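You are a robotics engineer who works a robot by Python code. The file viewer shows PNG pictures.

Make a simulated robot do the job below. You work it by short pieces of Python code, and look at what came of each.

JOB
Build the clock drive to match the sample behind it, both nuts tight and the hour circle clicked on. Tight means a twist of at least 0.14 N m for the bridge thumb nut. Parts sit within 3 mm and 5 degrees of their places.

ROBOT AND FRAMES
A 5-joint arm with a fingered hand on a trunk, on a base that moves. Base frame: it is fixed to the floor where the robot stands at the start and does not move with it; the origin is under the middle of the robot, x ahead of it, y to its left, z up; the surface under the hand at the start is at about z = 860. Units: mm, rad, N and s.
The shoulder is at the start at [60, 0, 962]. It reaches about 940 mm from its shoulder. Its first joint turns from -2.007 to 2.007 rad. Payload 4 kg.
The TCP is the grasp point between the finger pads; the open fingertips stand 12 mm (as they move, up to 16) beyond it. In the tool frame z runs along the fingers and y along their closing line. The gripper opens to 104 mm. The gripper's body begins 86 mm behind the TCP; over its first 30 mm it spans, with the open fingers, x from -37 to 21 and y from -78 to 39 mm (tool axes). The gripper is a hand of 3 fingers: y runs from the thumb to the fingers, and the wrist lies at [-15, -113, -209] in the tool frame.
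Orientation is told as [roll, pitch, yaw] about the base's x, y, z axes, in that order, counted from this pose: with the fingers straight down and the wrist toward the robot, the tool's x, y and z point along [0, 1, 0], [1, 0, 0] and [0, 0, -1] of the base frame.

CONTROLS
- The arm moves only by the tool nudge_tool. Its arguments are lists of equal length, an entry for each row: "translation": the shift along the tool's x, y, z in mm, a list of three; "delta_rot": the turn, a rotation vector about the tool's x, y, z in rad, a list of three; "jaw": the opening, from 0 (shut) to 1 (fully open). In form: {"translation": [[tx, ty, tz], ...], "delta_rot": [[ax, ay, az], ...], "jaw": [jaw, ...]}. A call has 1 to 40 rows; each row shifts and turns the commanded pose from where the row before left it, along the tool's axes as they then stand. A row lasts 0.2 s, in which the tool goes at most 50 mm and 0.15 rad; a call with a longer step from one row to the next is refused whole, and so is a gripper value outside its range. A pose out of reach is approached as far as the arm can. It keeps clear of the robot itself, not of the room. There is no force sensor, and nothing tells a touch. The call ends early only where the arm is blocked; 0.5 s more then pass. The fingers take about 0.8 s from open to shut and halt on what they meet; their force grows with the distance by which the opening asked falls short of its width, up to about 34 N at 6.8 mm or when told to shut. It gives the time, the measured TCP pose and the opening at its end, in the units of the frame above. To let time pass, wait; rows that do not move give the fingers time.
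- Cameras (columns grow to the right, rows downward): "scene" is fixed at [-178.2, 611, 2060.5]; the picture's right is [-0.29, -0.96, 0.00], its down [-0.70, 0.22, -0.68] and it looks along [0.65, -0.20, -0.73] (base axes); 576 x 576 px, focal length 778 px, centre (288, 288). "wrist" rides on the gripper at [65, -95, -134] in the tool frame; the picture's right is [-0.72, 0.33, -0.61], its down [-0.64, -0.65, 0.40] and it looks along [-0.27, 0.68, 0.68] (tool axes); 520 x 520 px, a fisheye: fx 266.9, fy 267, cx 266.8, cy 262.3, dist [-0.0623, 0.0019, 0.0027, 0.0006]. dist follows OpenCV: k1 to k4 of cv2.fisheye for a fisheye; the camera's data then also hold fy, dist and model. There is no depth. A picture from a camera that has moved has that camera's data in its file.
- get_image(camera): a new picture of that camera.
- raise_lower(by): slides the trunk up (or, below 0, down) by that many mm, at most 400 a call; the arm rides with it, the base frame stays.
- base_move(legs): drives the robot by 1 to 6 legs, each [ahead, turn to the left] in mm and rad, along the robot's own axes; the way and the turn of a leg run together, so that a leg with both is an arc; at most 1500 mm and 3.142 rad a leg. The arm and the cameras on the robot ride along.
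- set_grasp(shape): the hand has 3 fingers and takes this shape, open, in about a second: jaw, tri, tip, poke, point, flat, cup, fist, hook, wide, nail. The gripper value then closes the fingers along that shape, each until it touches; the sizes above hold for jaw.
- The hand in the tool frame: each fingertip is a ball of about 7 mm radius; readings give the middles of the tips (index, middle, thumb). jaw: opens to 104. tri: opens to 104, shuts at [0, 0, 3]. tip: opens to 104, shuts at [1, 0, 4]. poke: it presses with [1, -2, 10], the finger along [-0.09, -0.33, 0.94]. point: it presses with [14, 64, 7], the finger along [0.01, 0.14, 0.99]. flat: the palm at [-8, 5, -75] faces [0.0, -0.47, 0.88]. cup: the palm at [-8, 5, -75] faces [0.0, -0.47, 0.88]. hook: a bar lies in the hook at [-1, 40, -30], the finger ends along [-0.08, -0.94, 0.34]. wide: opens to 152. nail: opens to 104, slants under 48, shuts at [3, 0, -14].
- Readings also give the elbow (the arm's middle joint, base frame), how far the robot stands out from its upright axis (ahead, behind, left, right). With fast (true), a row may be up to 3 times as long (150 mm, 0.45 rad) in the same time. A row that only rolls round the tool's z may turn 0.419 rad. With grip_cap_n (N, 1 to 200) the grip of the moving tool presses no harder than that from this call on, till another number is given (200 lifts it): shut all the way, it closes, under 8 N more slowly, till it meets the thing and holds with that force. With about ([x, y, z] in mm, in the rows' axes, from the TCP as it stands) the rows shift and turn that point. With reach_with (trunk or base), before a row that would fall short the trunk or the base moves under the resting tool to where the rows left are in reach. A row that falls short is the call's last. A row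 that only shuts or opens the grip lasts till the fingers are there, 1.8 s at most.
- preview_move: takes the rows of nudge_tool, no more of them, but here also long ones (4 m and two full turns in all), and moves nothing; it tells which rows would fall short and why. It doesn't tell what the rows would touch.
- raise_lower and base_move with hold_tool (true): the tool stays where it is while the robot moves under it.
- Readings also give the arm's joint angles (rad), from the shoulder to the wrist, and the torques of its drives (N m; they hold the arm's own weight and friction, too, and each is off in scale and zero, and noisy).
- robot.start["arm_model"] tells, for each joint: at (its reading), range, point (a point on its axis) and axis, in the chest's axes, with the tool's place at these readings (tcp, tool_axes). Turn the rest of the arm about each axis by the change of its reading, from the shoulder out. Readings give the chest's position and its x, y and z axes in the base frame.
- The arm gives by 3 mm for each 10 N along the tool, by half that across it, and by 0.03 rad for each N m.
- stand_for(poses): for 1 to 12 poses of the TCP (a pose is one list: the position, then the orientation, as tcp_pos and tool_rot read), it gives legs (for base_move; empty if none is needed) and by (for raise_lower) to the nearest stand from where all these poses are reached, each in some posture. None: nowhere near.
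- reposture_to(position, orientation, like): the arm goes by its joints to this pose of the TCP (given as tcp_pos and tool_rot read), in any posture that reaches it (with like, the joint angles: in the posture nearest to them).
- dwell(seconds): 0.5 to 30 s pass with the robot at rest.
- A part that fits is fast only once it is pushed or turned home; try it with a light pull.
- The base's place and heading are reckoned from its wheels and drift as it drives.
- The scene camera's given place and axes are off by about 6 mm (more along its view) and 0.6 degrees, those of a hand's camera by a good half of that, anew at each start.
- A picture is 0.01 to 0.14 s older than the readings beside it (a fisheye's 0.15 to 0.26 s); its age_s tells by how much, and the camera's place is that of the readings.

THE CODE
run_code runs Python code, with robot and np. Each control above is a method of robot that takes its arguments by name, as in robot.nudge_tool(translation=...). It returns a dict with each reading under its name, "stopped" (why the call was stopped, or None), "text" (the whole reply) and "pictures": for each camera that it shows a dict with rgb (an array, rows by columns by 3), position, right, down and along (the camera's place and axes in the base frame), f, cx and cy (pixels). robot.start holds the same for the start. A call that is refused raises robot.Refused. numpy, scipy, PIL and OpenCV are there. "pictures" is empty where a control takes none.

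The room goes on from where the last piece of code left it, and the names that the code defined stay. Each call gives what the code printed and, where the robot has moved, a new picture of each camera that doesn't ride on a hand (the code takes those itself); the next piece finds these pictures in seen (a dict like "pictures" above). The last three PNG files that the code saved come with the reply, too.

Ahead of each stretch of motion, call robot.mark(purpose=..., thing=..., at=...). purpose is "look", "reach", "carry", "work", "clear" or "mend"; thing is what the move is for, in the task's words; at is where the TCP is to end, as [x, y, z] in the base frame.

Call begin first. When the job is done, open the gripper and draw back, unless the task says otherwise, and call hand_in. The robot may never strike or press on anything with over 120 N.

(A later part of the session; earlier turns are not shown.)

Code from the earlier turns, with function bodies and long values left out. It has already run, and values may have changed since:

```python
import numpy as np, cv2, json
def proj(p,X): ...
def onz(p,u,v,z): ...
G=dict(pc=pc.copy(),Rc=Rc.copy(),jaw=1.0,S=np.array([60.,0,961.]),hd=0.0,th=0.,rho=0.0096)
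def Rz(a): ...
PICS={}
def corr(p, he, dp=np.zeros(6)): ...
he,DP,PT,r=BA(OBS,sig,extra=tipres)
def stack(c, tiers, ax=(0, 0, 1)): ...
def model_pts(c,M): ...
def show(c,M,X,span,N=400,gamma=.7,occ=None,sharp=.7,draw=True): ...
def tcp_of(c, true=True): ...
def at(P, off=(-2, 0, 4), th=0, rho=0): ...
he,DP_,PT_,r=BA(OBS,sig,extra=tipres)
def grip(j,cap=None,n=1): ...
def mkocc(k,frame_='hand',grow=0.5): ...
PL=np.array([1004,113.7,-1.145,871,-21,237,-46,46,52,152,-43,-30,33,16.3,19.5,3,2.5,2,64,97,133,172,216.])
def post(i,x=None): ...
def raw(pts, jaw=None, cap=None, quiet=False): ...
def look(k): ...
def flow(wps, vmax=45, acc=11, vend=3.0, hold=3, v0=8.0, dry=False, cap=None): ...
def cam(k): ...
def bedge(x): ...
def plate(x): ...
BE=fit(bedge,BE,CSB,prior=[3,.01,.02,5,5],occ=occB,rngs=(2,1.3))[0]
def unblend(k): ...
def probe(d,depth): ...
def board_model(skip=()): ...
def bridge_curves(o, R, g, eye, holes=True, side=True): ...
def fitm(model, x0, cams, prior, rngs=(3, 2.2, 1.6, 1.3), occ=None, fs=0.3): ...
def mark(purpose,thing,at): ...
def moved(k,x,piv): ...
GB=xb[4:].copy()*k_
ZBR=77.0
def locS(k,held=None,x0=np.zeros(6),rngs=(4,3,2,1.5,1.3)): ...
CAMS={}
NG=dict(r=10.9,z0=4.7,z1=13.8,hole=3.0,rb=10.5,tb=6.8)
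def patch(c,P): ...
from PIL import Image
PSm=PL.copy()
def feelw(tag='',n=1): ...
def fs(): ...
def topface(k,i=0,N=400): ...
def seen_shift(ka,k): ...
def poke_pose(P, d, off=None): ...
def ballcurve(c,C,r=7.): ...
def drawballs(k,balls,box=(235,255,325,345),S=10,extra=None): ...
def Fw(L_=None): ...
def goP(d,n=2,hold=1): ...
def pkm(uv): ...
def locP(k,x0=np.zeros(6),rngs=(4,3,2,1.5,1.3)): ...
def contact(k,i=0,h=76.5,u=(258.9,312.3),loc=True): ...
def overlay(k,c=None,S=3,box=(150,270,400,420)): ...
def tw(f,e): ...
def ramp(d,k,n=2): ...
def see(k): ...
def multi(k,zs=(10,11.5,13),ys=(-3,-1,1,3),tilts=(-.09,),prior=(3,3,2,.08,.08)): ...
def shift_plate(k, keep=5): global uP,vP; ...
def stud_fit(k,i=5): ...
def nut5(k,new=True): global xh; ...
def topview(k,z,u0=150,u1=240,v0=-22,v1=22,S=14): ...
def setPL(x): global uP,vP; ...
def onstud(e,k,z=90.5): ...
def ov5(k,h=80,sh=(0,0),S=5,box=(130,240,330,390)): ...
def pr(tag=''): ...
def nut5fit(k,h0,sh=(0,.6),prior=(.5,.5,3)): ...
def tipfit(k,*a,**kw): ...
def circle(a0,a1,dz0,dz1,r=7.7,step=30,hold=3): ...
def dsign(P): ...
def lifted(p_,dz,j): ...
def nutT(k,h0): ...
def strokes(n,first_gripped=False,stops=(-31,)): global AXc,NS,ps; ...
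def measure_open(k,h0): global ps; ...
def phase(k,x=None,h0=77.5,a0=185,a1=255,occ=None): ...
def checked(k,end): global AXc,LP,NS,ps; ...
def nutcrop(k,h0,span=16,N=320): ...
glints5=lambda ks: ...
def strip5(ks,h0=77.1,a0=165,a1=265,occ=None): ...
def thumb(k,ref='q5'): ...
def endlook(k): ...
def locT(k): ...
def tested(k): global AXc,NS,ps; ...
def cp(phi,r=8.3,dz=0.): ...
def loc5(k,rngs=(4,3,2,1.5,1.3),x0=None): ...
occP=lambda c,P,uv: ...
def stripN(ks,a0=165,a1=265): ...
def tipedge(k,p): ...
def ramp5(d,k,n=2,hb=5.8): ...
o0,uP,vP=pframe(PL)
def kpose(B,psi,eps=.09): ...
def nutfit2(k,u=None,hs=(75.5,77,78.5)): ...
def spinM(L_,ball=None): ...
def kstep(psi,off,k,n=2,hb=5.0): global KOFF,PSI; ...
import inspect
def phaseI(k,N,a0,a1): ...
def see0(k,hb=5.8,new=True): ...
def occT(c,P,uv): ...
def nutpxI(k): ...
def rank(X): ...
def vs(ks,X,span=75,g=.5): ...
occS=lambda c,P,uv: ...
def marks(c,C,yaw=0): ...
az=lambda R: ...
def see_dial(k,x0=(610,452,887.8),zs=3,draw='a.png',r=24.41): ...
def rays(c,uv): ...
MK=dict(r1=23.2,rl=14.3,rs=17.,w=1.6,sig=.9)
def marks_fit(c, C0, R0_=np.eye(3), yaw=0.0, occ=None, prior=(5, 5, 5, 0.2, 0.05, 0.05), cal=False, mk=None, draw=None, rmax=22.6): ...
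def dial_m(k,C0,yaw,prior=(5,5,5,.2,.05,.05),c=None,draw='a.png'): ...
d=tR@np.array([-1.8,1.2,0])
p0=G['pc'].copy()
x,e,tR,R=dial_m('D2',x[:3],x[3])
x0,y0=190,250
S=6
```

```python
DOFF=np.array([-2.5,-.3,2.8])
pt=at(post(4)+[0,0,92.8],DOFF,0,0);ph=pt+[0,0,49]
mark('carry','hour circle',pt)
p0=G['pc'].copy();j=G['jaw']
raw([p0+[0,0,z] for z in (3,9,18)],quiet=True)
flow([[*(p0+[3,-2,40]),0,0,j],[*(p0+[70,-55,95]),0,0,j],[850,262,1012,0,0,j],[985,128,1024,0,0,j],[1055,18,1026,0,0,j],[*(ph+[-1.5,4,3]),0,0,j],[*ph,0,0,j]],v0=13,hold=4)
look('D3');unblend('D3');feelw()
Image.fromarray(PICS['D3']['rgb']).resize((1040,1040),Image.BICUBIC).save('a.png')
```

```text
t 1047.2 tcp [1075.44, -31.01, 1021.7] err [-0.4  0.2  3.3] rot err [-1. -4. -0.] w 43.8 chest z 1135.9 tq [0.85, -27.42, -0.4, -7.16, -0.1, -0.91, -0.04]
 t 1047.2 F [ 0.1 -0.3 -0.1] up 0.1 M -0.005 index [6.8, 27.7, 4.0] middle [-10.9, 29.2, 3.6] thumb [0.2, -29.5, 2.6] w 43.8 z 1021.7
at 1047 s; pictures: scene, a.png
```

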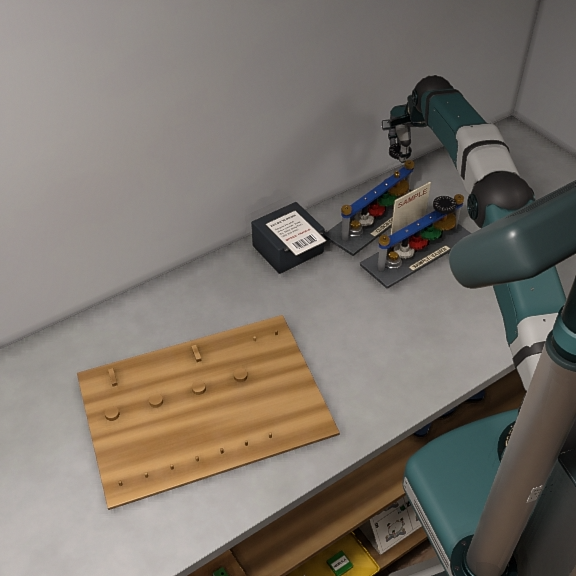

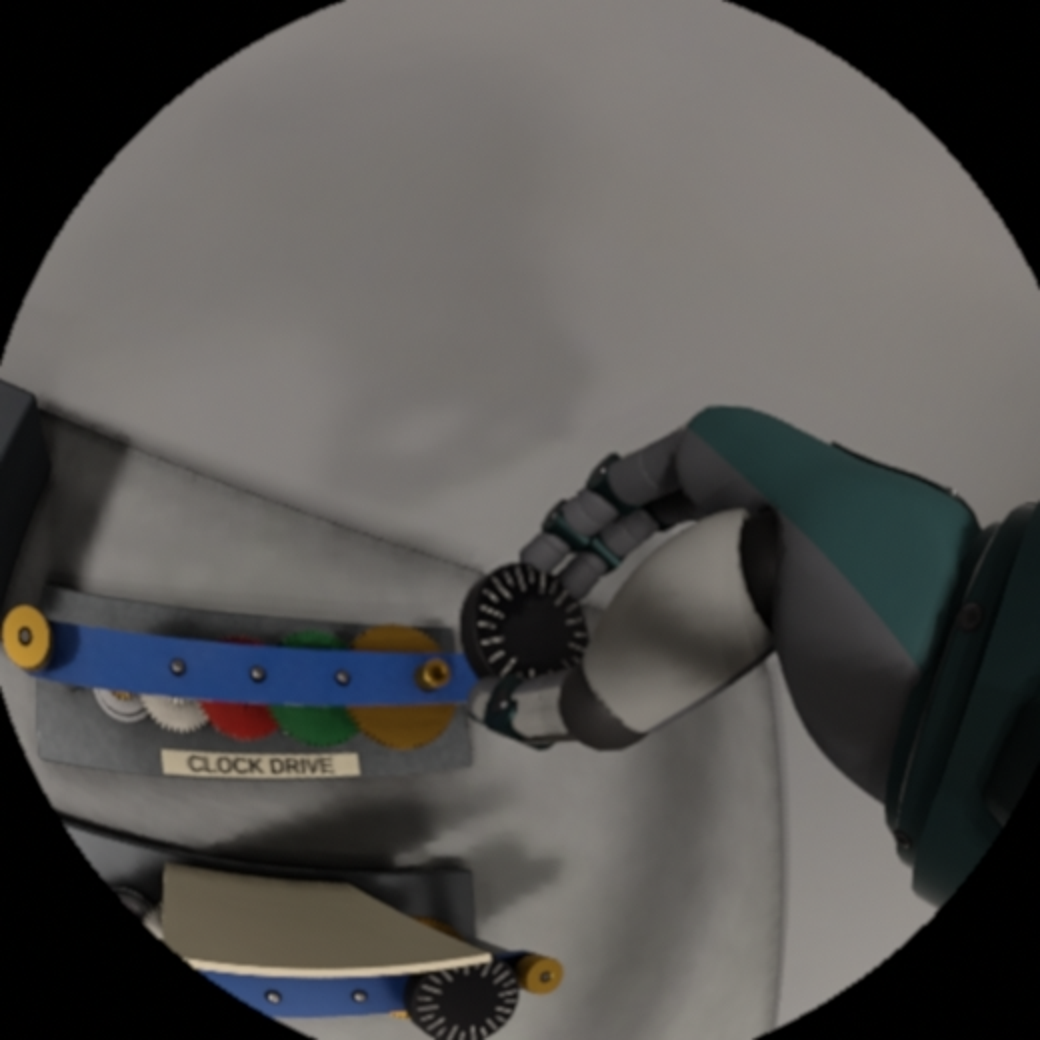

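```python
held=[(np.array([-2.5,.3,-2.8]),(0,0,1),24.4,-4.5,4.5)]
c,M,occ=locS('D3',held=held,x0=np.array([4.5,0,-.001,0,-.006,.008]))
tp,tR=tcp_of(c)
x,e,tR,R=dial_m('D3',tp+tR@np.array([-2.9,.3,-1.]),np.radians(5.4-57.3),c=c,draw='b.png')
XD3=x
def tops(sh=np.zeros(3)):
    M=[]
    for i in (1,2,3): M+=stack(post(i)+sh,[(2.9,76,77.3,'t')])
    return M+stack(post(4)+sh,[(6.0,77.5,86,'tbs',2.9)])+stack(post(0)+sh+[0,0,76.3],[(NG['r'],NG['z0'],NG['z1'],'ts',NG['hole'])])
A=[show(c,tops(),post(4)+[0,0,82],50,500,gamma=.6,draw=False),show(c,tops()+[m for m in M if isinstance(m,np.ndarray)],post(4)+[0,0,82],50,500,gamma=.6)]
B_=[show(c,tops()+[m for m in M if isinstance(m,np.ndarray)],post(2)+[0,0,77],130,500,gamma=.6),show(c,tops()+[m for m in M if isinstance(m,np.ndarray)],post(0)+[0,0,82],70,500,gamma=.6)]
Image.fromarray(np.vstack([np.hstack(A),np.hstack(B_)])).save('a.png')
```

```text
D3 plate fit [6.54 1.22 0.3 ] [  2.57 -11.14   4.18] rms 0.53 261 true-cmd [ 4.57 -0.13  2.66]
D3 top [1079.98  -33.67 1023.58] yaw -50.3 tilt [-1.1 -0.1] sd [0.51 0.45 0.74] [0.2 0.4 0.3] rms 0.31 | mid in tool [-2.41 -0.08  2.05] axis in tool [ 0.3 -0.2]
at 1047 s; pictures: b.png, a.png
```

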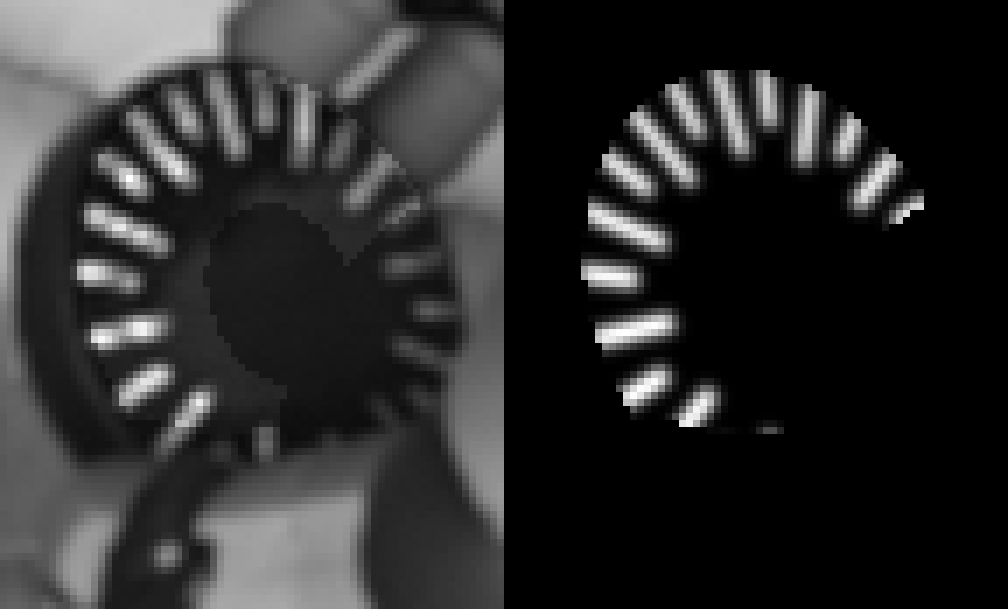

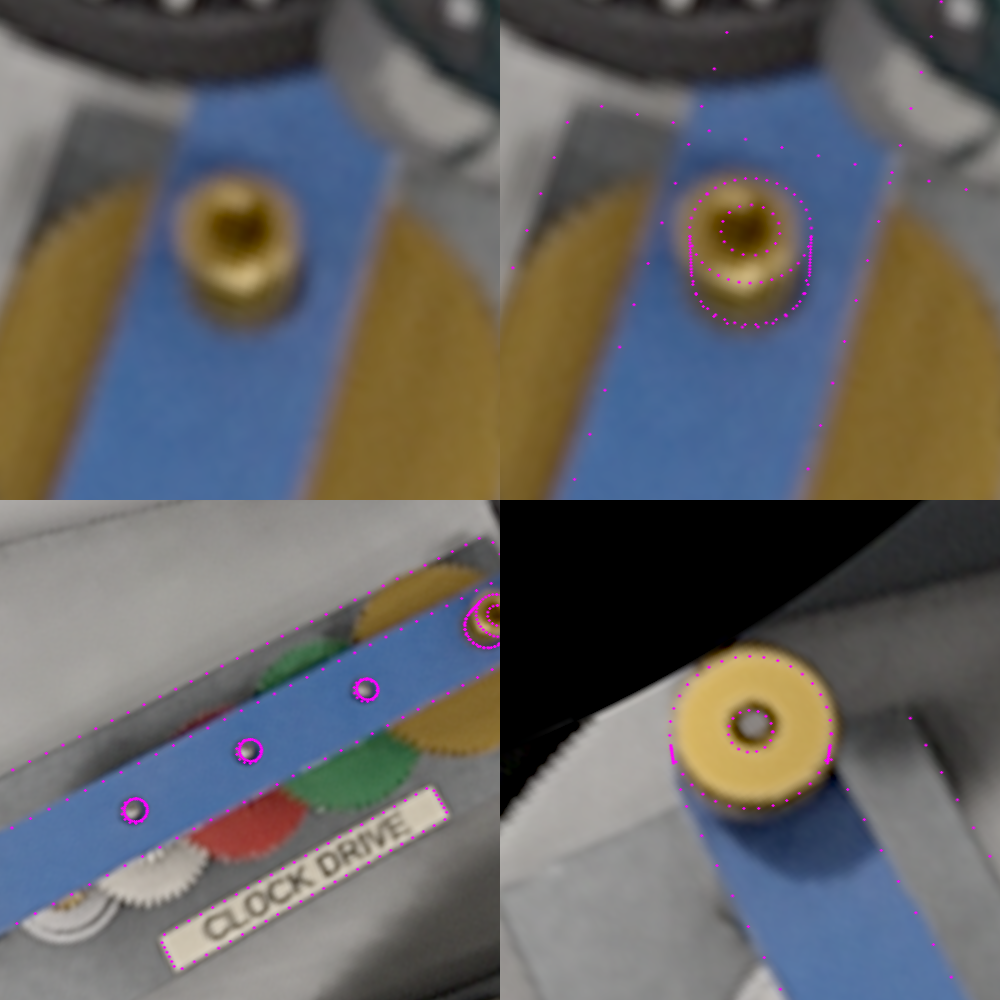

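```python
def centre(c,P,r=3.2,sign=-1):
    # centre of a shaft end in the blue bridge, by its lack of blue
    g=np.arange(-6,6.01,.2);U,V=np.meshgrid(g,g);p=np.array(P,float)
    for it in range(4):
        im=patch(c,p+np.c_[U.ravel(),V.ravel(),0*U.ravel()]).reshape(*U.shape,3).astype(float);b=(im[...,2]-im[...,0])/(im.sum(2)+5);rr=np.hypot(U,V)
        w=np.clip(np.median(b[(rr>5)&(rr<6)])-b,0,None)*(rr<5);w=np.clip(w/np.percentile(w[rr<2.5],30),0,1);p=p+[(w*U).sum()/w.sum(),(w*V).sum()/w.sum(),0]
    return p
def refs(c): return np.array([centre(c,post(i)+[0,0,77])-post(i) for i in (1,2,3)])[:,:2]
def tube(c,occ=None,x0=(0,1.)):
    x,sd,rms,n=fitm(lambda x,eye:stack(post(4)+[x[0],x[1],0],[(x[2],77.,86,'Tbs',None)]),[*x0,6.],[c],[2,2,.3],occ=occ,rngs=(2.5,1.8,1.3));return x,rms,n
RF3=refs(c);print(RF3.round(2),'in u,v',(RF3@np.c_[uP[:2],vP[:2]]).round(2))
xt,rms,n=tube(c);print(xt,rms,n,xt[:2]@np.c_[uP[:2],vP[:2]])
T4=post(4)+[xt[0],xt[1],86]
hub=lambda x,R:x[:3]-R[:,2]*18
print('hub - tube',(hub(XD3,R)-T4).round(2))
Image.fromarray(show(c,stack(post(4)+[xt[0],xt[1],0],[(xt[2],77.,86,'Tbs',2.9)]),post(4)+[0,0,82],36,700,gamma=.6)).save('a.png')
# the same with no camera-rotation freedom, to see how much the answer depends on it
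for k in ['D3']:
    piv=PICS[k]['pc'];md=lambda x,eye:plate(PL)+bridge_curves(post(0)+[0,0,ZBR]-uP*.4,Rz(PL[2]),GB,eye)
    for pr_ in (1e-5,.003,.03):
        y,sd,rms,n=fitm(md,[5,1,0,0,-.011*(pr_>1e-4),.004*(pr_>1e-4)],lambda x:[moved(k,x,piv)],[5,5,.01,3,pr_,pr_],occ=occ,rngs=(4,3,2,1.5,1.3));c2=moved(k,y,piv);tp2,tR2=tcp_of(c2);x2=tube(c2)[0]
        dd=c2['position']+np.c_[c2['right'],c2['down'],c2['along']]@np.c_[c['right'],c['down'],c['along']].T@(hub(XD3,R)-c['position'])
        print(pr_,y.round(4),'rms %.2f'%rms,n,'tube',x2.round(2),'hub-tube',(dd-post(4)-[x2[0],x2[1],86]).round(2))
```

```text
[[ 0.04  0.97]
 [-0.06  1.41]
 [ 0.18  1.16]] in u,v [[-0.83  0.5 ]
 [-1.27  0.62]
 [-0.93  0.72]]
[0.37 0.81 6.23] 0.37249663063158234 60 [-0.53  0.71]
hub - tube [ 4.47 -1.16 45.77]
1e-05 [ 5.09 -1.48  0.    0.23 -0.   -0.  ] rms 0.56 255 tube [-0.19  0.71  5.98] hub-tube [ 4.19 -2.12 45.14]
0.003 [ 6.53  1.27  0.    0.29 -0.01  0.  ] rms 0.52 261 tube [0.49 0.9  6.16] hub-tube [ 4.35 -1.23 45.78]
0.03 [ 6.55  1.28  0.    0.28 -0.01  0.  ] rms 0.52 261 tube [0.38 0.84 6.22] hub-tube [ 4.47 -1.17 45.77]
at 1047 s; pictures: a.png
```

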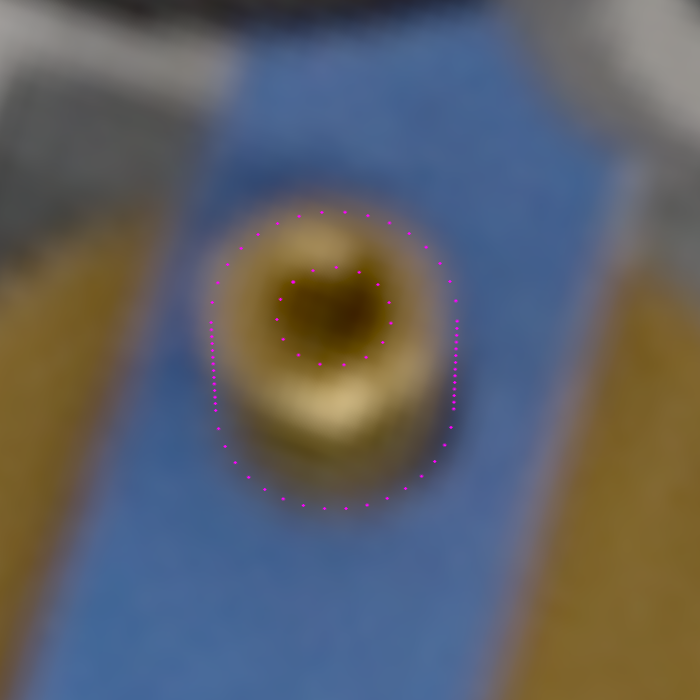

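```python
p0=G['pc'].copy();d=np.array([-4.2,1.3,0])
raw([p0+d*f+[0,0,-z] for f,z in ((.3,5),(.7,14),(.95,24),(1,32),(1,36.5),(1,38))]+[p0+d+[0,0,-38]]*3)
TREF=xt[:2]-RF3[1:].mean(0)
def see_fit(k,x0=np.array([6.5,1.2,.002,.3,-.011,.004]),new=True,e0=(-2.4,-.1,-2.4),draw=True):
    if new: look(k);unblend(k)
    c,M,occ=locS(k,held=held,x0=x0);tp,tR=tcp_of(c)
    x,e,tR,R=dial_m(k,tp+tR@np.array(e0),np.radians(-50.3),c=c,draw=None,prior=(2,2,2,.2,.05,.05))
    rf=refs(c);T=post(4)+np.r_[rf[1:].mean(0)+TREF,86];print('   refs',rf.round(2).tolist(),'hub-tube',(hub(x,R)-T).round(2),'| by tool point',(tp+tR@[-2.45,-.2,15.9]-T).round(2),'dial top above plate %.1f'%(x[2]-PL[3]))
    if draw:
        Md=stack(x[:3],[(24.4,-9.07,0,'Tbs'),(8.5,-18,-9.07,'bs')],ax=R[:,2])+stack(T,[(6.1,-9,0,'Tbs')])
        Image.fromarray(np.hstack([show(c,Md,T+[0,0,4],95,650,gamma=.55,draw=False),show(c,Md+[m for m in M if isinstance(m,np.ndarray)],T+[0,0,4],95,650,gamma=.55)])).save('a.png')
    return hub(x,R)-T,tp+tR@[-2.45,-.2,15.9]-T
h,h2=see_fit('D4');feelw()
```

```text
t 1049.1 tcp [1070.72, -29.75, 982.5] err [-0.9  0.2  2.1] rot err [-1. -4.  2.] w 43.8 chest z 1135.9 tq [0.64, -27.19, -0.33, -7.25, -0.12, -0.88, -0.02]
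D4 plate fit [4.65 0.55 0.21] [  2.15 -10.61   4.2 ] rms 0.52 230 true-cmd [ 3.36 -0.65  2.42]
D4 top [1075.25  -33.08  984.48] yaw -51.6 tilt [-1.4 -0. ] sd [0.53 0.48 0.78] [0.2 0.4 0.3] rms 0.31 | mid in tool [-2.53  0.6   2.92] axis in tool [0.7 0. ]
   refs [[-0.07, 1.15], [0.05, 1.33], [0.22, 1.12]] hub-tube [-0.39 -0.61  6.68] | by tool point [-1.14 -0.27  7.16] dial top above plate 110.7
 t 1049.1 F [-0.1 -0.   0.2] up -0.2 M 0.008 index [6.8, 27.7, 4.0] middle [-10.9, 29.2, 3.6] thumb [1.4, -29.4, 3.1] w 43.8 z 982.5
at 1049 s; pictures: scene, a.png
```

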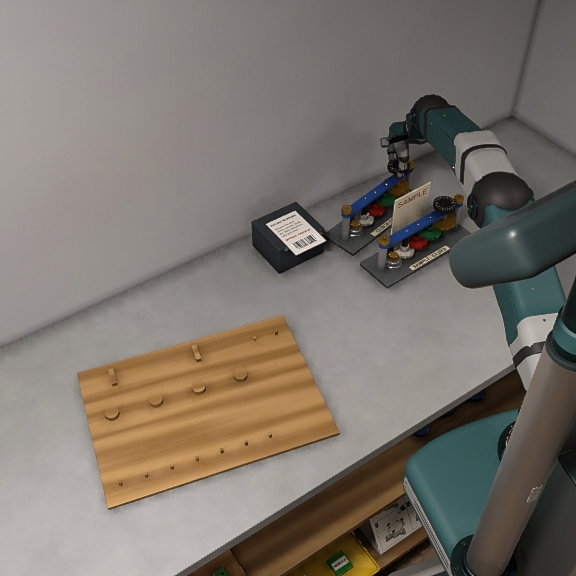

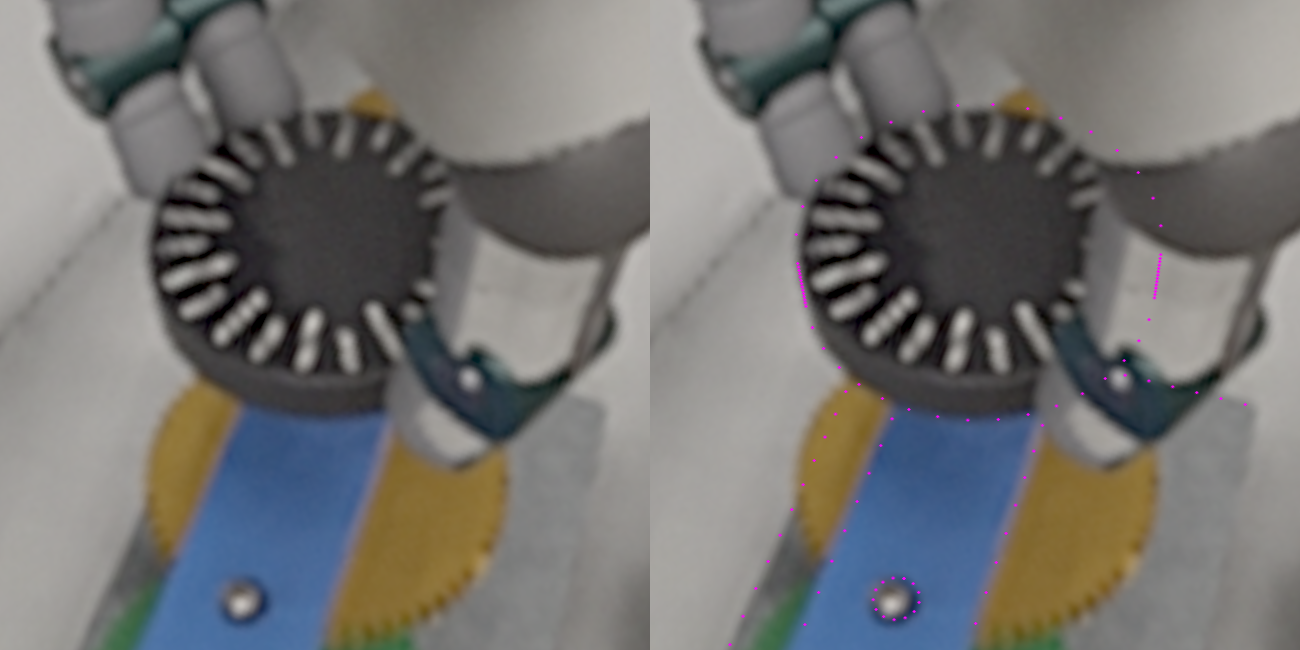

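```python
probe([.7,.45],10.)
feelw();h,h2=see_fit('D5',x0=np.array([4.7,.6,.002,.2,-.011,.004]))
```

```text
t 1050.8 tcp [1071.03, -29.95, 977.5] err [-1.3 -0.5  7.1] rot err [ -1. -11.   1.] w 44.9 chest z 1136.4 tq [0.96, -19.42, -0.21, -2.67, -0.11, 0.23, -0.13]
 t 1050.8 F [ 0.3 -0.2 -9.8] up 9.8 M 0.001 index [6.8, 27.7, 4.0] middle [-11.4, 30.5, 2.4] thumb [-0.1, -28.9, 2.3] w 44.9 z 977.5
D5 plate fit [5.76 0.45 0.03] [  0.53 -11.23   5.31] rms 0.52 220 true-cmd [ 3.75 -0.76  8.06]
D5 top [1076.21  -33.02  982.23] yaw -51.0 tilt [0.7 1.1] sd [0.46 0.41 0.65] [0.1 0.3 0.3] rms 0.28 | mid in tool [-2.7   0.41  0.81] axis in tool [-1.2  1.6]
   refs [[0.27, 1.14], [0.28, 1.17], [0.38, 1.22]] hub-tube [0.03 0.13 4.42] | by tool point [-0.21  0.12  2.79] dial top above plate 108.4
at 1051 s; pictures: scene, a.png
```

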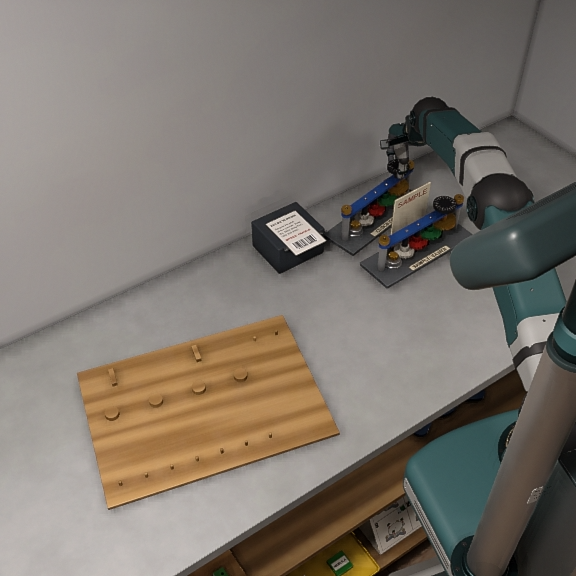

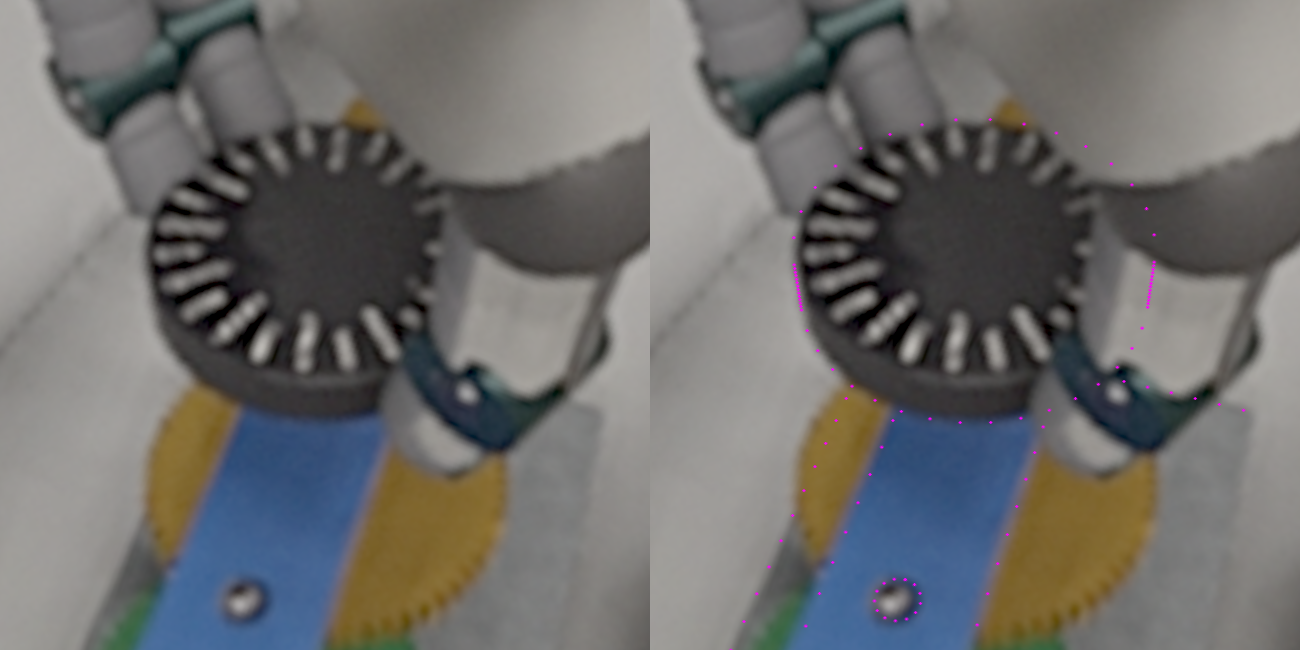

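```python
ims=[]
for k in ['m13','m11','m8','m12']:
    c=cam(k)
    # shift from the two nearest shaft ends of the sample
    p3=centre(c,post(3,PSm)+[0,0,77]);p2=centre(c,post(2,PSm)+[0,0,77]);print(k,(p3-post(3,PSm)).round(1),(p2-post(2,PSm)).round(1))
    P=post(4,PSm)
    Md=stack(P,[(24.4,88.2,97.3,'Tbs'),(8.5,77.3,88.2,'bs')])+stack(post(3,PSm),[(2.9,76,77,'t')])+stack(post(2,PSm),[(2.9,76,77,'t')])
    ims.append(np.vstack([show(c,Md,P+[0,0,83]-uP*0,60,400,gamma=.45,draw=False),show(c,Md,P+[0,0,83],60,400,gamma=.45)]))
Image.fromarray(np.hstack(ims[:3])).save('a.png')
p=seen['scene'];x0,y0=370,130;S=9
im=cv2.resize((255*(p['rgb'][y0:y0+100,x0:x0+100]/255.)**.6).astype(np.uint8),None,fx=S,fy=S,interpolation=cv2.INTER_CUBIC);Image.fromarray(im).save('b.png')
for k in ['D0','D1','D2','D3','D4','D5']: print(k,PICS[k]['st']['tcp_pos'],PICS[k]['pc'].round(1))
```

```text
m13 [-0.  -1.4 77. ] [-0.5 -1.1 77. ]
m11 [ 0.1 -1.5 77. ] [-0.5 -1.4 77. ]
m8 [ 0.1 -1.2 77. ] [-0.4 -1.2 77. ]
m12 [-0.3 -3.1 77. ] [-0.9 -2.8 77. ]
D0 [604.96, 452.28, 910.5] [608.4 452.5 908.6]
D1 [607.88, 451.11, 888.1] [610.5 452.3 886.4]
D2 [607.98, 451.01, 888.2] [610.5 452.3 886.4]
D3 [1075.44, -31.01, 1021.7] [1075.8  -31.2 1018.4]
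D4 [1070.72, -29.75, 982.5] [1071.6  -29.9  980.4]
D5 [1071.03, -29.95, 977.5] [1072.3  -29.5  970.4]
at 1051 s; pictures: a.png, b.png
```

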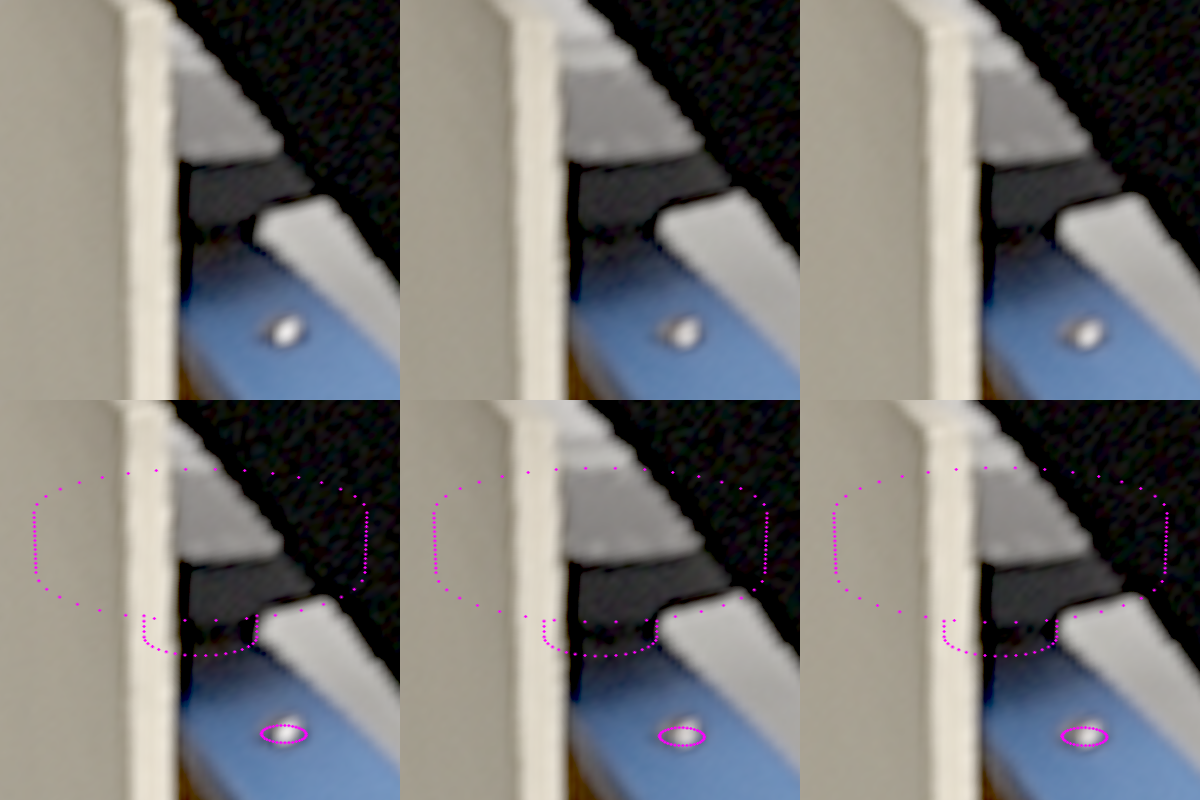

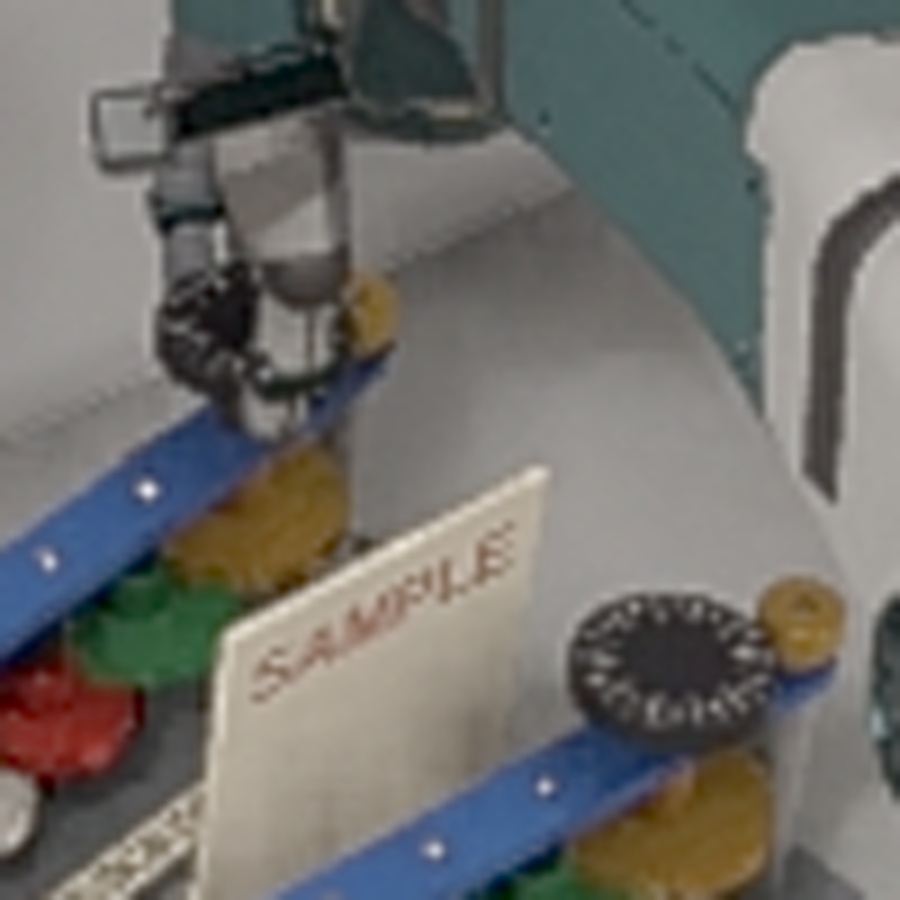

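```python
c=CAMS['D3'];sh=RF3[1:].mean(0)
x,sd,rms,n=fitm(lambda x,eye:stack(post(4)+[sh[0]+x[2],sh[1]+x[3],0],[(x[1],77.,x[0],'Tbs',None)]),[87,6.,0,0],[c],[2,.3,.4,.4],rngs=(2.5,1.8,1.3));print('tube top, r, shift',x,sd,rms)
pb=centre(c,post(4)+[0,0,87]);print('blob centre at 82',(centre(c,post(4)+[0,0,82])-post(4)).round(2))
# dial: marks with both ends (bloom cancels), and the outline
def dial2(k,C0,yaw,c=None):
    c=c or CAMS.get(k) or cam(k);out=[]
    for rm in (22.6,24.0):
        x,sd,rms,mk,R=marks_fit(c,C0,yaw=yaw,occ=mkocc(k,'world',2.5),prior=(3,3,3,.2,.05,.05),rmax=rm);out.append(x[:3]);
    y,sd,rms,n=fitm(lambda y,eye:stack(y,[(24.41,-9.07,0,'Tbs')],ax=R[:,2]),x[:3],[c],[2,2,2],occ=mkocc(k,'world',1.5),rngs=(2.5,1.8,1.3));out.append(y)
    return np.array(out),R
for k in ['D1','D2']:
    o,R_=dial2(k,[610,451,889],np.radians(4.5),cam(k));print(k,o.round(2).tolist())
for k,z in [('D3',1023.5),('D4',984.5),('D5',982)]:
    tp,tR=tcp_of(CAMS[k]);o,R_=dial2(k,tp+tR@np.array([-2.5,0,-2.5]),np.radians(-51));rf=refs(CAMS[k])[1:].mean(0);T=post(4)+np.r_[rf,0]
    print(k,'top - tube axis',(o-T).round(2).tolist(),'hub',(o[1]-R_[:,2]*19-T).round(2),'in tool',((o-tp)@tR).round(1).tolist())
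```

```text
tube top, r, shift [87.95  5.75  0.21  0.1 ] [0.58 0.12 0.17 0.16] 0.32329421869134073
blob centre at 82 [ 2.31 -0.59 82.  ]
D1 [[609.83, 451.59, 889.45], [609.56, 451.52, 889.78], [610.19, 451.47, 888.82]]
D2 [[610.82, 450.39, 889.34], [610.26, 450.26, 890.0], [611.75, 450.6, 887.95]]
D3 top - tube axis [[4.73, -1.3, 149.78], [4.47, -0.97, 150.33], [7.7, -3.79, 144.78]] hub [  4.56  -1.39 131.33] in tool [[-2.4, -0.1, -2.5], [-2.1, -0.4, -3.0], [-4.4, 3.2, 2.5]]
D4 top - tube axis [[-0.07, -0.66, 110.65], [-0.61, -0.08, 111.63], [0.95, -1.51, 108.72]] hub [-0.61 -0.67 92.63] in tool [[-2.5, 0.6, -1.6], [-2.0, 0.0, -2.6], [-3.2, 1.7, 0.3]]
D5 top - tube axis [[0.69, -0.56, 108.42], [0.59, -0.39, 108.71], [2.29, -1.91, 105.66]] hub [ 0.31 -0.23 89.71] in tool [[-2.8, 0.5, -3.7], [-2.6, 0.4, -4.0], [-3.9, 2.3, -0.9]]
at 1051 s; pictures: none, as the robot has not moved
```

```python
p0=G['pc'].copy();d=np.array([-1.0,1.05,0])
raw([p0+[0,0,3.5],p0+d*.3+[0,0,6],p0+d+[0,0,6],p0+d+[0,0,5],p0+d+[0,0,3],p0+d+[0,0,1]]+[p0+d+[0,0,1]]*3)
TREF=np.array([.1,.05])
feelw();h,h2=see_fit('D6',x0=np.array([5.5,.6,.001,.1,-.011,.005]),e0=(-2.5,0,-3))
```

```text
t 1052.7 tcp [1069.81, -28.16, 977.8] err [-1.5  0.3  6.4] rot err [ -1. -11.   0.] w 44.9 chest z 1136.3 tq [0.47, -20.86, -0.25, -3.72, -0.11, 0.07, -0.1]
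 t 1052.7 F [-0.3  0.3 -7.5] up 7.5 M -0.009 index [6.8, 27.7, 4.0] middle [-11.4, 30.5, 2.4] thumb [-0.1, -28.9, 2.3] w 44.9 z 977.8
D6 plate fit [5.11 0.16 0.89] [  1.83 -11.22   4.38] rms 0.51 223 true-cmd [ 3.8  -0.94  7.26]
D6 top [1074.92  -32.04  982.84] yaw -50.6 tilt [0.9 1.2] sd [0.48 0.43 0.68] [0.1 0.4 0.3] rms 0.29 | mid in tool [-2.63  0.04  0.39] axis in tool [-1.4  1.6]
   refs [[0.11, 1.14], [0.17, 1.33], [0.16, 0.88]] hub-tube [-0.9   0.74  5.03] | by tool point [-0.77  0.55  2.98] dial top above plate 109.0
at 1053 s; pictures: scene, a.png
```

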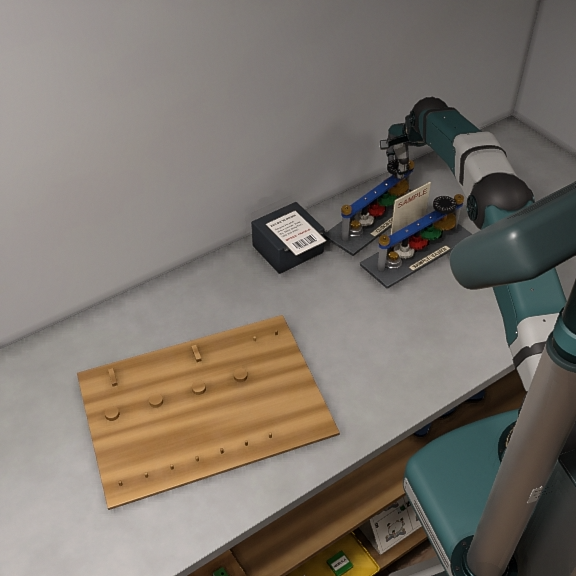

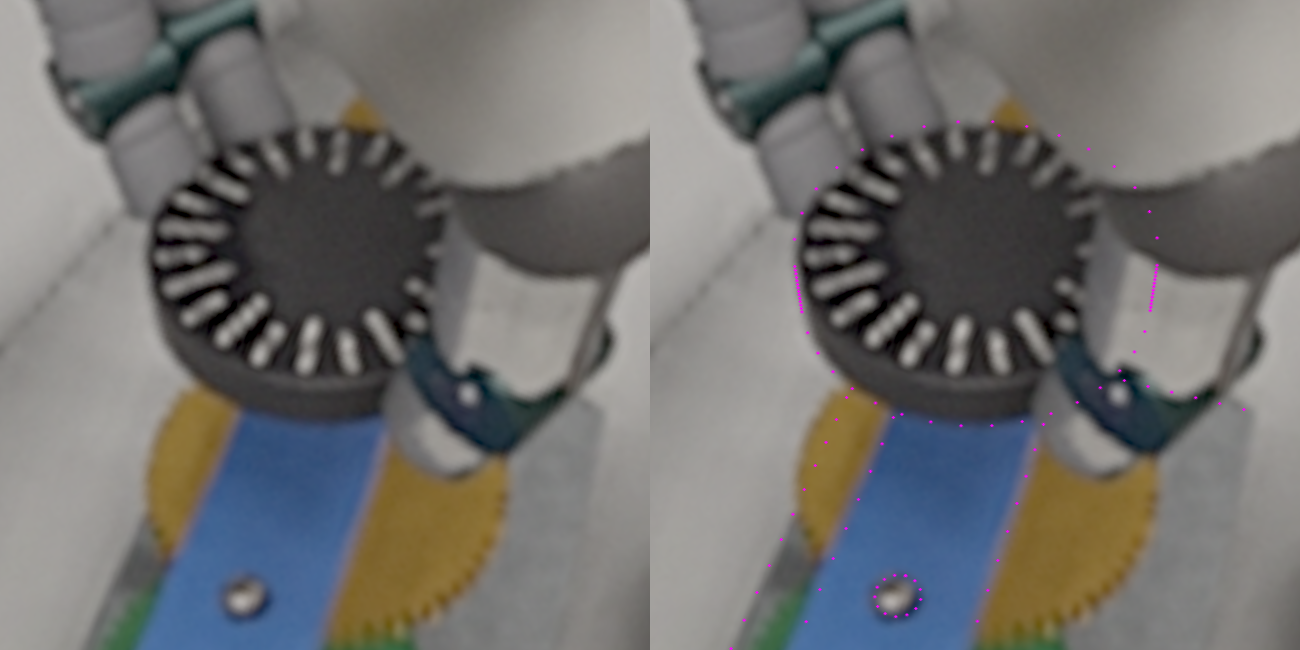

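```python
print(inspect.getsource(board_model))
for k in ['e1','g1','D0','D1','D2']:
    piv=PICS[k]['pc'];Mb=board_model(BE)
    oc=lambda c,P,uv:mkocc(k,'world',4)(c,P,uv)|((uv[:,0]>300)&(uv[:,1]>190)&(uv[:,1]<380+(uv[:,0]-375)*1.1))|(np.hypot(uv[:,0]-262,uv[:,1]-262)>262)
    if k[0]=='D': getc=lambda x:moved(k,x,piv)
    else:
        def getc(x):
            c=corr(PICS[k],he,DP.get(k,np.zeros(6))+np.r_[x[0],x[1],x[3],x[4],x[5],x[2]]);c['key']=k;return c
    y,sd,rms,n=fitm(lambda x,eye:Mb,[2,0,0,0,0,0] if k[0]=='D' else np.zeros(6),lambda x:[getc(x)],[4,4,.01,4,.01,.01],occ=oc,rngs=(5,4,3,2,1.5,1.3));c=getc(y)
    x,_,r2,mk,R_=marks_fit(c,[612.4,452.9,888.5],yaw=np.radians(4),occ=mkocc(k,'world',2.5) if k[0]=='D' else None,prior=(4,4,4,.2,.05,.05))
    print(k,'cam',y[[0,1,3]].round(2),(y[[2,4,5]]*1e3).round(1),'sd z %.2f'%sd[3],'rms %.2f'%rms,n,'dial top',x[:3].round(2),'tilt',np.degrees(x[4:]).round(1),'on z=887.8',np.round(onz(c,*proj(c,x[None,:3])[0],887.8),2))
```

```text
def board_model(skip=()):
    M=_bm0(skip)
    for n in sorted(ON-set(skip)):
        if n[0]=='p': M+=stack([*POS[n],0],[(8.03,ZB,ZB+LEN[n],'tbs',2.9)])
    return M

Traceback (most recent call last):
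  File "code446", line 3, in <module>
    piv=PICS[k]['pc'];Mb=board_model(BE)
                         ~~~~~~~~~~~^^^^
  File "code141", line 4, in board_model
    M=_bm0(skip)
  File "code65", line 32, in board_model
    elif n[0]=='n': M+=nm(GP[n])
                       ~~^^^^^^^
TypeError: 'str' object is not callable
at 1053 s; pictures: none, as the robot has not moved
```

```python
ims=[]
for k in ['e1','g1','D0','D1','D2']:
    piv=PICS[k]['pc'];Mb=bedge(BE)
    oc=lambda c,P,uv:mkocc(k,'world',4)(c,P,uv)|((uv[:,0]>335)&(uv[:,1]>190)&(uv[:,1]<345+(uv[:,0]-375)*1.1))|(np.hypot(uv[:,0]-266,uv[:,1]-262)>275)
    if k[0]=='D': getc=lambda x:moved(k,x,piv)
    else:
        def getc(x):
            c=corr(PICS[k],he,DP.get(k,np.zeros(6))+np.r_[x[0],x[1],x[3],x[4],x[5],x[2]]);c['key']=k;return c
    y,sd,rms,n=fitm(lambda x,eye:Mb,[2,0,0,0,0,0] if k[0]=='D' else np.zeros(6),lambda x:[getc(x)],[4,4,.01,4,.01,.01],occ=oc,rngs=(5,4,3,2,1.5,1.3));c=getc(y)
    x,_,r2,mk,R_=marks_fit(c,[612.4,452.9,888.5],yaw=np.radians(4),occ=mkocc(k,'world',2.5) if k[0]=='D' else None,prior=(4,4,4,.2,.05,.05))
    print(k,'cam',y[[0,1,3]].round(2),(y[[2,4,5]]*1e3).round(1),'sd z %.2f'%sd[3],'rms %.2f'%rms,n,'dial top',x[:3].round(2),'tilt',np.degrees(x[4:]).round(1),'on z=887.8',np.round(onz(c,*proj(c,x[None,:3])[0],887.8),2))
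im=PICS['D1']['rgb'].copy();im=cv2.resize(im,None,fx=2,fy=2,interpolation=cv2.INTER_CUBIC)
for u,v in proj(c,np.vstack(model_pts(c,Mb))): cv2.circle(im,(int(u*2+1),int(v*2+1)),1,(255,0,255),-1)
Image.fromarray(im).save('a.png')
```

```text
e1 cam [ 1.06 -1.73 -0.92] [-6.7  6.  -6.1] sd z 2.42 rms 0.35 69 dial top [614.02 451.88 887.52] tilt [1.1 1. ] on z=887.8 [613.94 451.95 887.8 ]
g1 cam [ 1.35 -1.12 -0.37] [-7.2  3.  -5.1] sd z 2.22 rms 0.36 64 dial top [615.56 455.18 880.25] tilt [ -2.9 -31.7] on z=887.8 [613.45 453.31 887.8 ]
D0 cam [ 2.25 -1.   -1.59] [-2.1  3.5 -2.5] sd z 0.85 rms 0.11 65 dial top [611.72 451.42 889.62] tilt [ 0.8 -0. ] on z=887.8 [613.11 451.77 887.8 ]
D1 cam [ 2.13 -0.35 -0.43] [-1.2  2.9 -1.5] sd z 0.72 rms 0.15 61 dial top [612.16 451.62 889.28] tilt [0.9 0.2] on z=887.8 [613.45 451.95 887.8 ]
D2 cam [ 1.92 -0.14 -0.57] [-0.5  3.8 -1.6] sd z 0.70 rms 0.15 61 dial top [612.95 450.74 889.05] tilt [1.1 1.1] on z=887.8 [614.05 451.01 887.8 ]
at 1053 s; pictures: a.png
```

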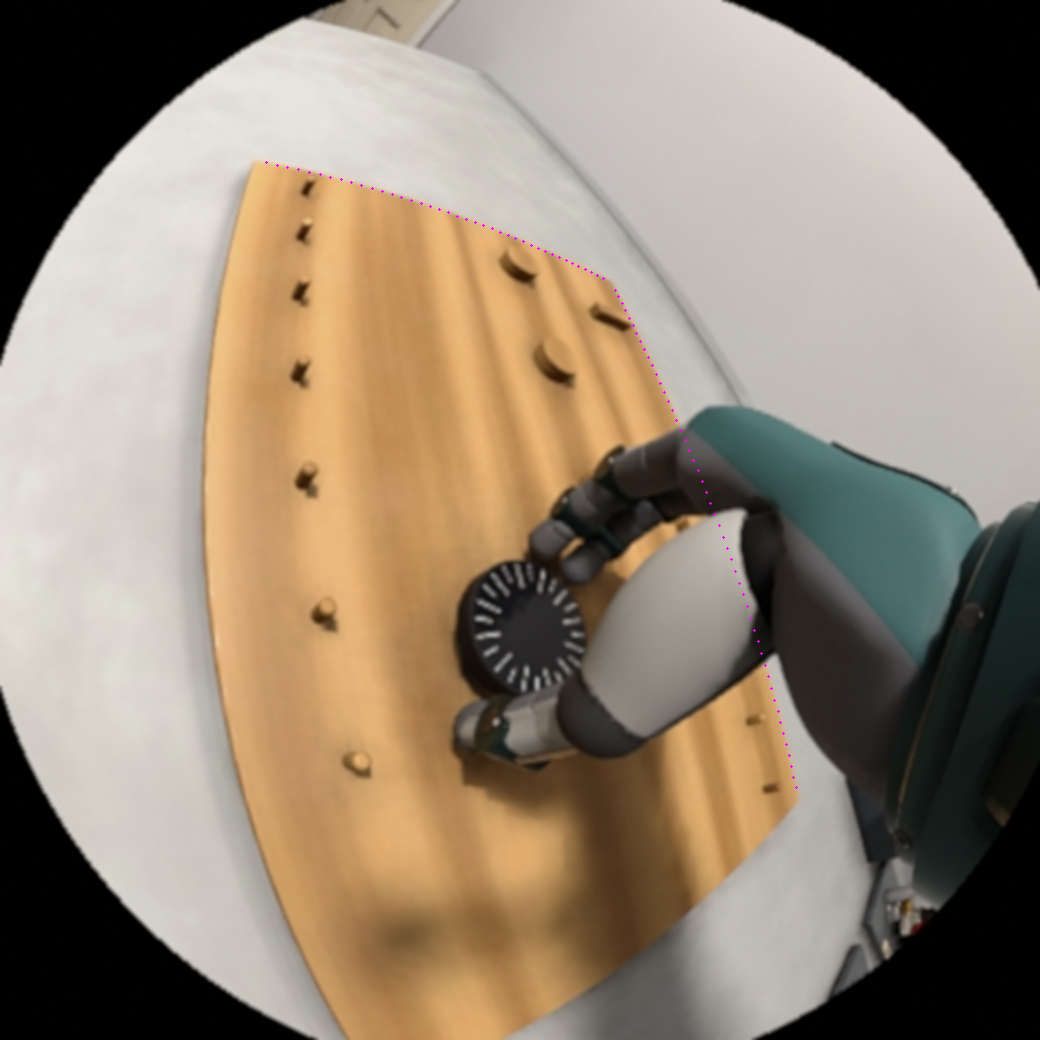

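```python
p0=G['pc'].copy();d=np.array([1.0,-1.2,0])
raw([p0+d*f for f in (.35,.7,1)]+[p0+d]*3)
feelw();h,h2=see_fit('D7',x0=np.array([5.3,.4,.001,.5,-.011,.005]),e0=(-2.5,0,-3.5))
```

```text
t 1054.0 tcp [1069.81, -28.26, 977.7] err [-2.5  1.4  6.3] rot err [ -1. -11.   1.] w 44.9 chest z 1136.3 tq [0.69, -20.58, -0.1, -3.48, -0.09, 0.11, -0.1]
 t 1054.0 F [-0.1  0.2 -8. ] up 8.0 M 0.008 index [6.8, 27.7, 4.0] middle [-11.4, 30.5, 2.4] thumb [-0.1, -28.9, 2.3] w 44.9 z 977.7
D7 plate fit [5.04 0.18 0.71] [  1.59 -11.08   4.11] rms 0.49 220 true-cmd [2.78 0.19 7.1 ]
D7 top [1074.99  -32.21  982.54] yaw -50.6 tilt [1.1 1.1] sd [0.49 0.44 0.69] [0.2 0.4 0.3] rms 0.29 | mid in tool [-2.69  0.15  0.53] axis in tool [-1.6  1.7]
   refs [[0.0, 1.08], [0.11, 1.48], [0.06, 0.97]] hub-tube [-0.74  0.52  4.73] | by tool point [-0.7   0.36  2.82] dial top above plate 108.7
at 1054 s; pictures: scene, a.png
```

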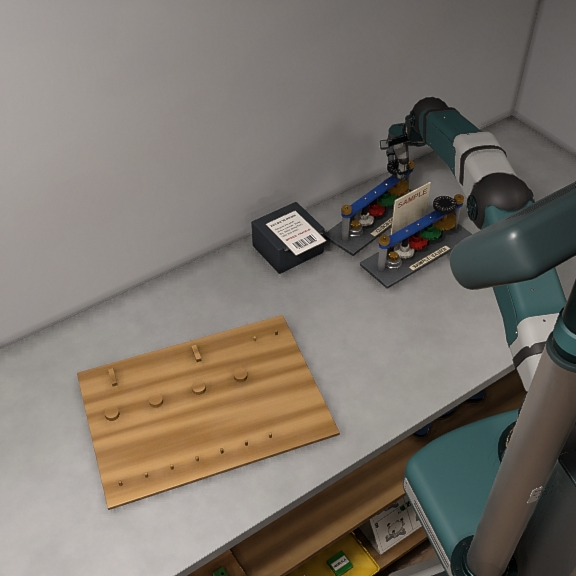

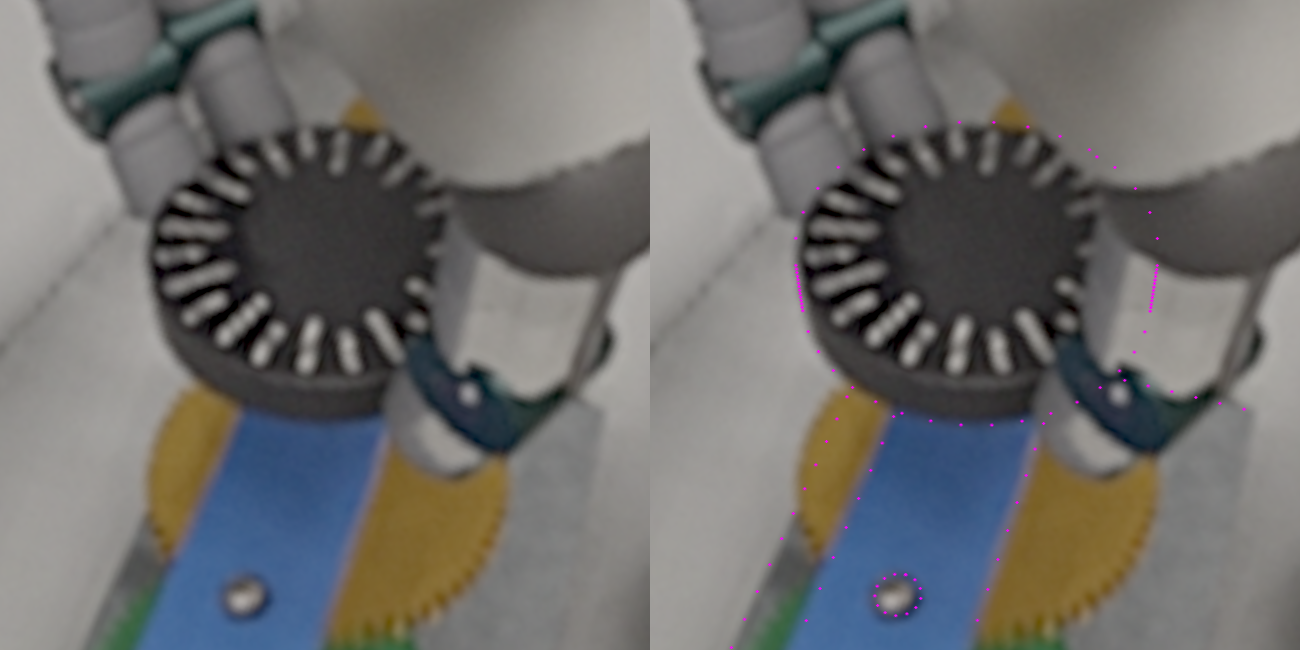

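```python
p0=G['pc'].copy();d=np.array([1.0,-1.3,1.5])
raw([p0+d*f for f in (.35,.7,1)]+[p0+d]*3)
feelw();h,h2=see_fit('D8',x0=np.array([5.3,.4,.001,.5,-.011,.005]),e0=(-2.5,0,-3.5))
```

```text
t 1055.3 tcp [1072.34, -31.04, 978.5] err [-1.  -0.1  5.6] rot err [-1. -9.  3.] w 44.7 chest z 1136.3 tq [0.83, -21.34, -0.35, -3.89, -0.08, -0.15, -0.08]
 t 1055.3 F [ 0.1 -0.7 -7.5] up 7.5 M 0.020 index [6.8, 27.7, 4.0] middle [-11.1, 29.1, 2.5] thumb [0.9, -30.3, 2.8] w 44.7 z 978.5
D8 plate fit [5.08 1.5  0.1 ] [ 1.72 -9.3   2.47] rms 0.53 223 true-cmd [2.62 0.85 5.71]
D8 top [1075.7   -32.81  981.95] yaw -51.4 tilt [0.1 0.5] sd [0.44 0.4  0.63] [0.2 0.4 0.3] rms 0.28 | mid in tool [-2.74  0.07  1.24] axis in tool [-0.7  0.9]
   refs [[-0.02, 1.1], [-0.26, 1.33], [0.1, 1.02]] hub-tube [ 0.33 -0.35  4.14] | by tool point [ 0.29 -0.24  2.94] dial top above plate 108.1
at 1055 s; pictures: scene, a.png
```

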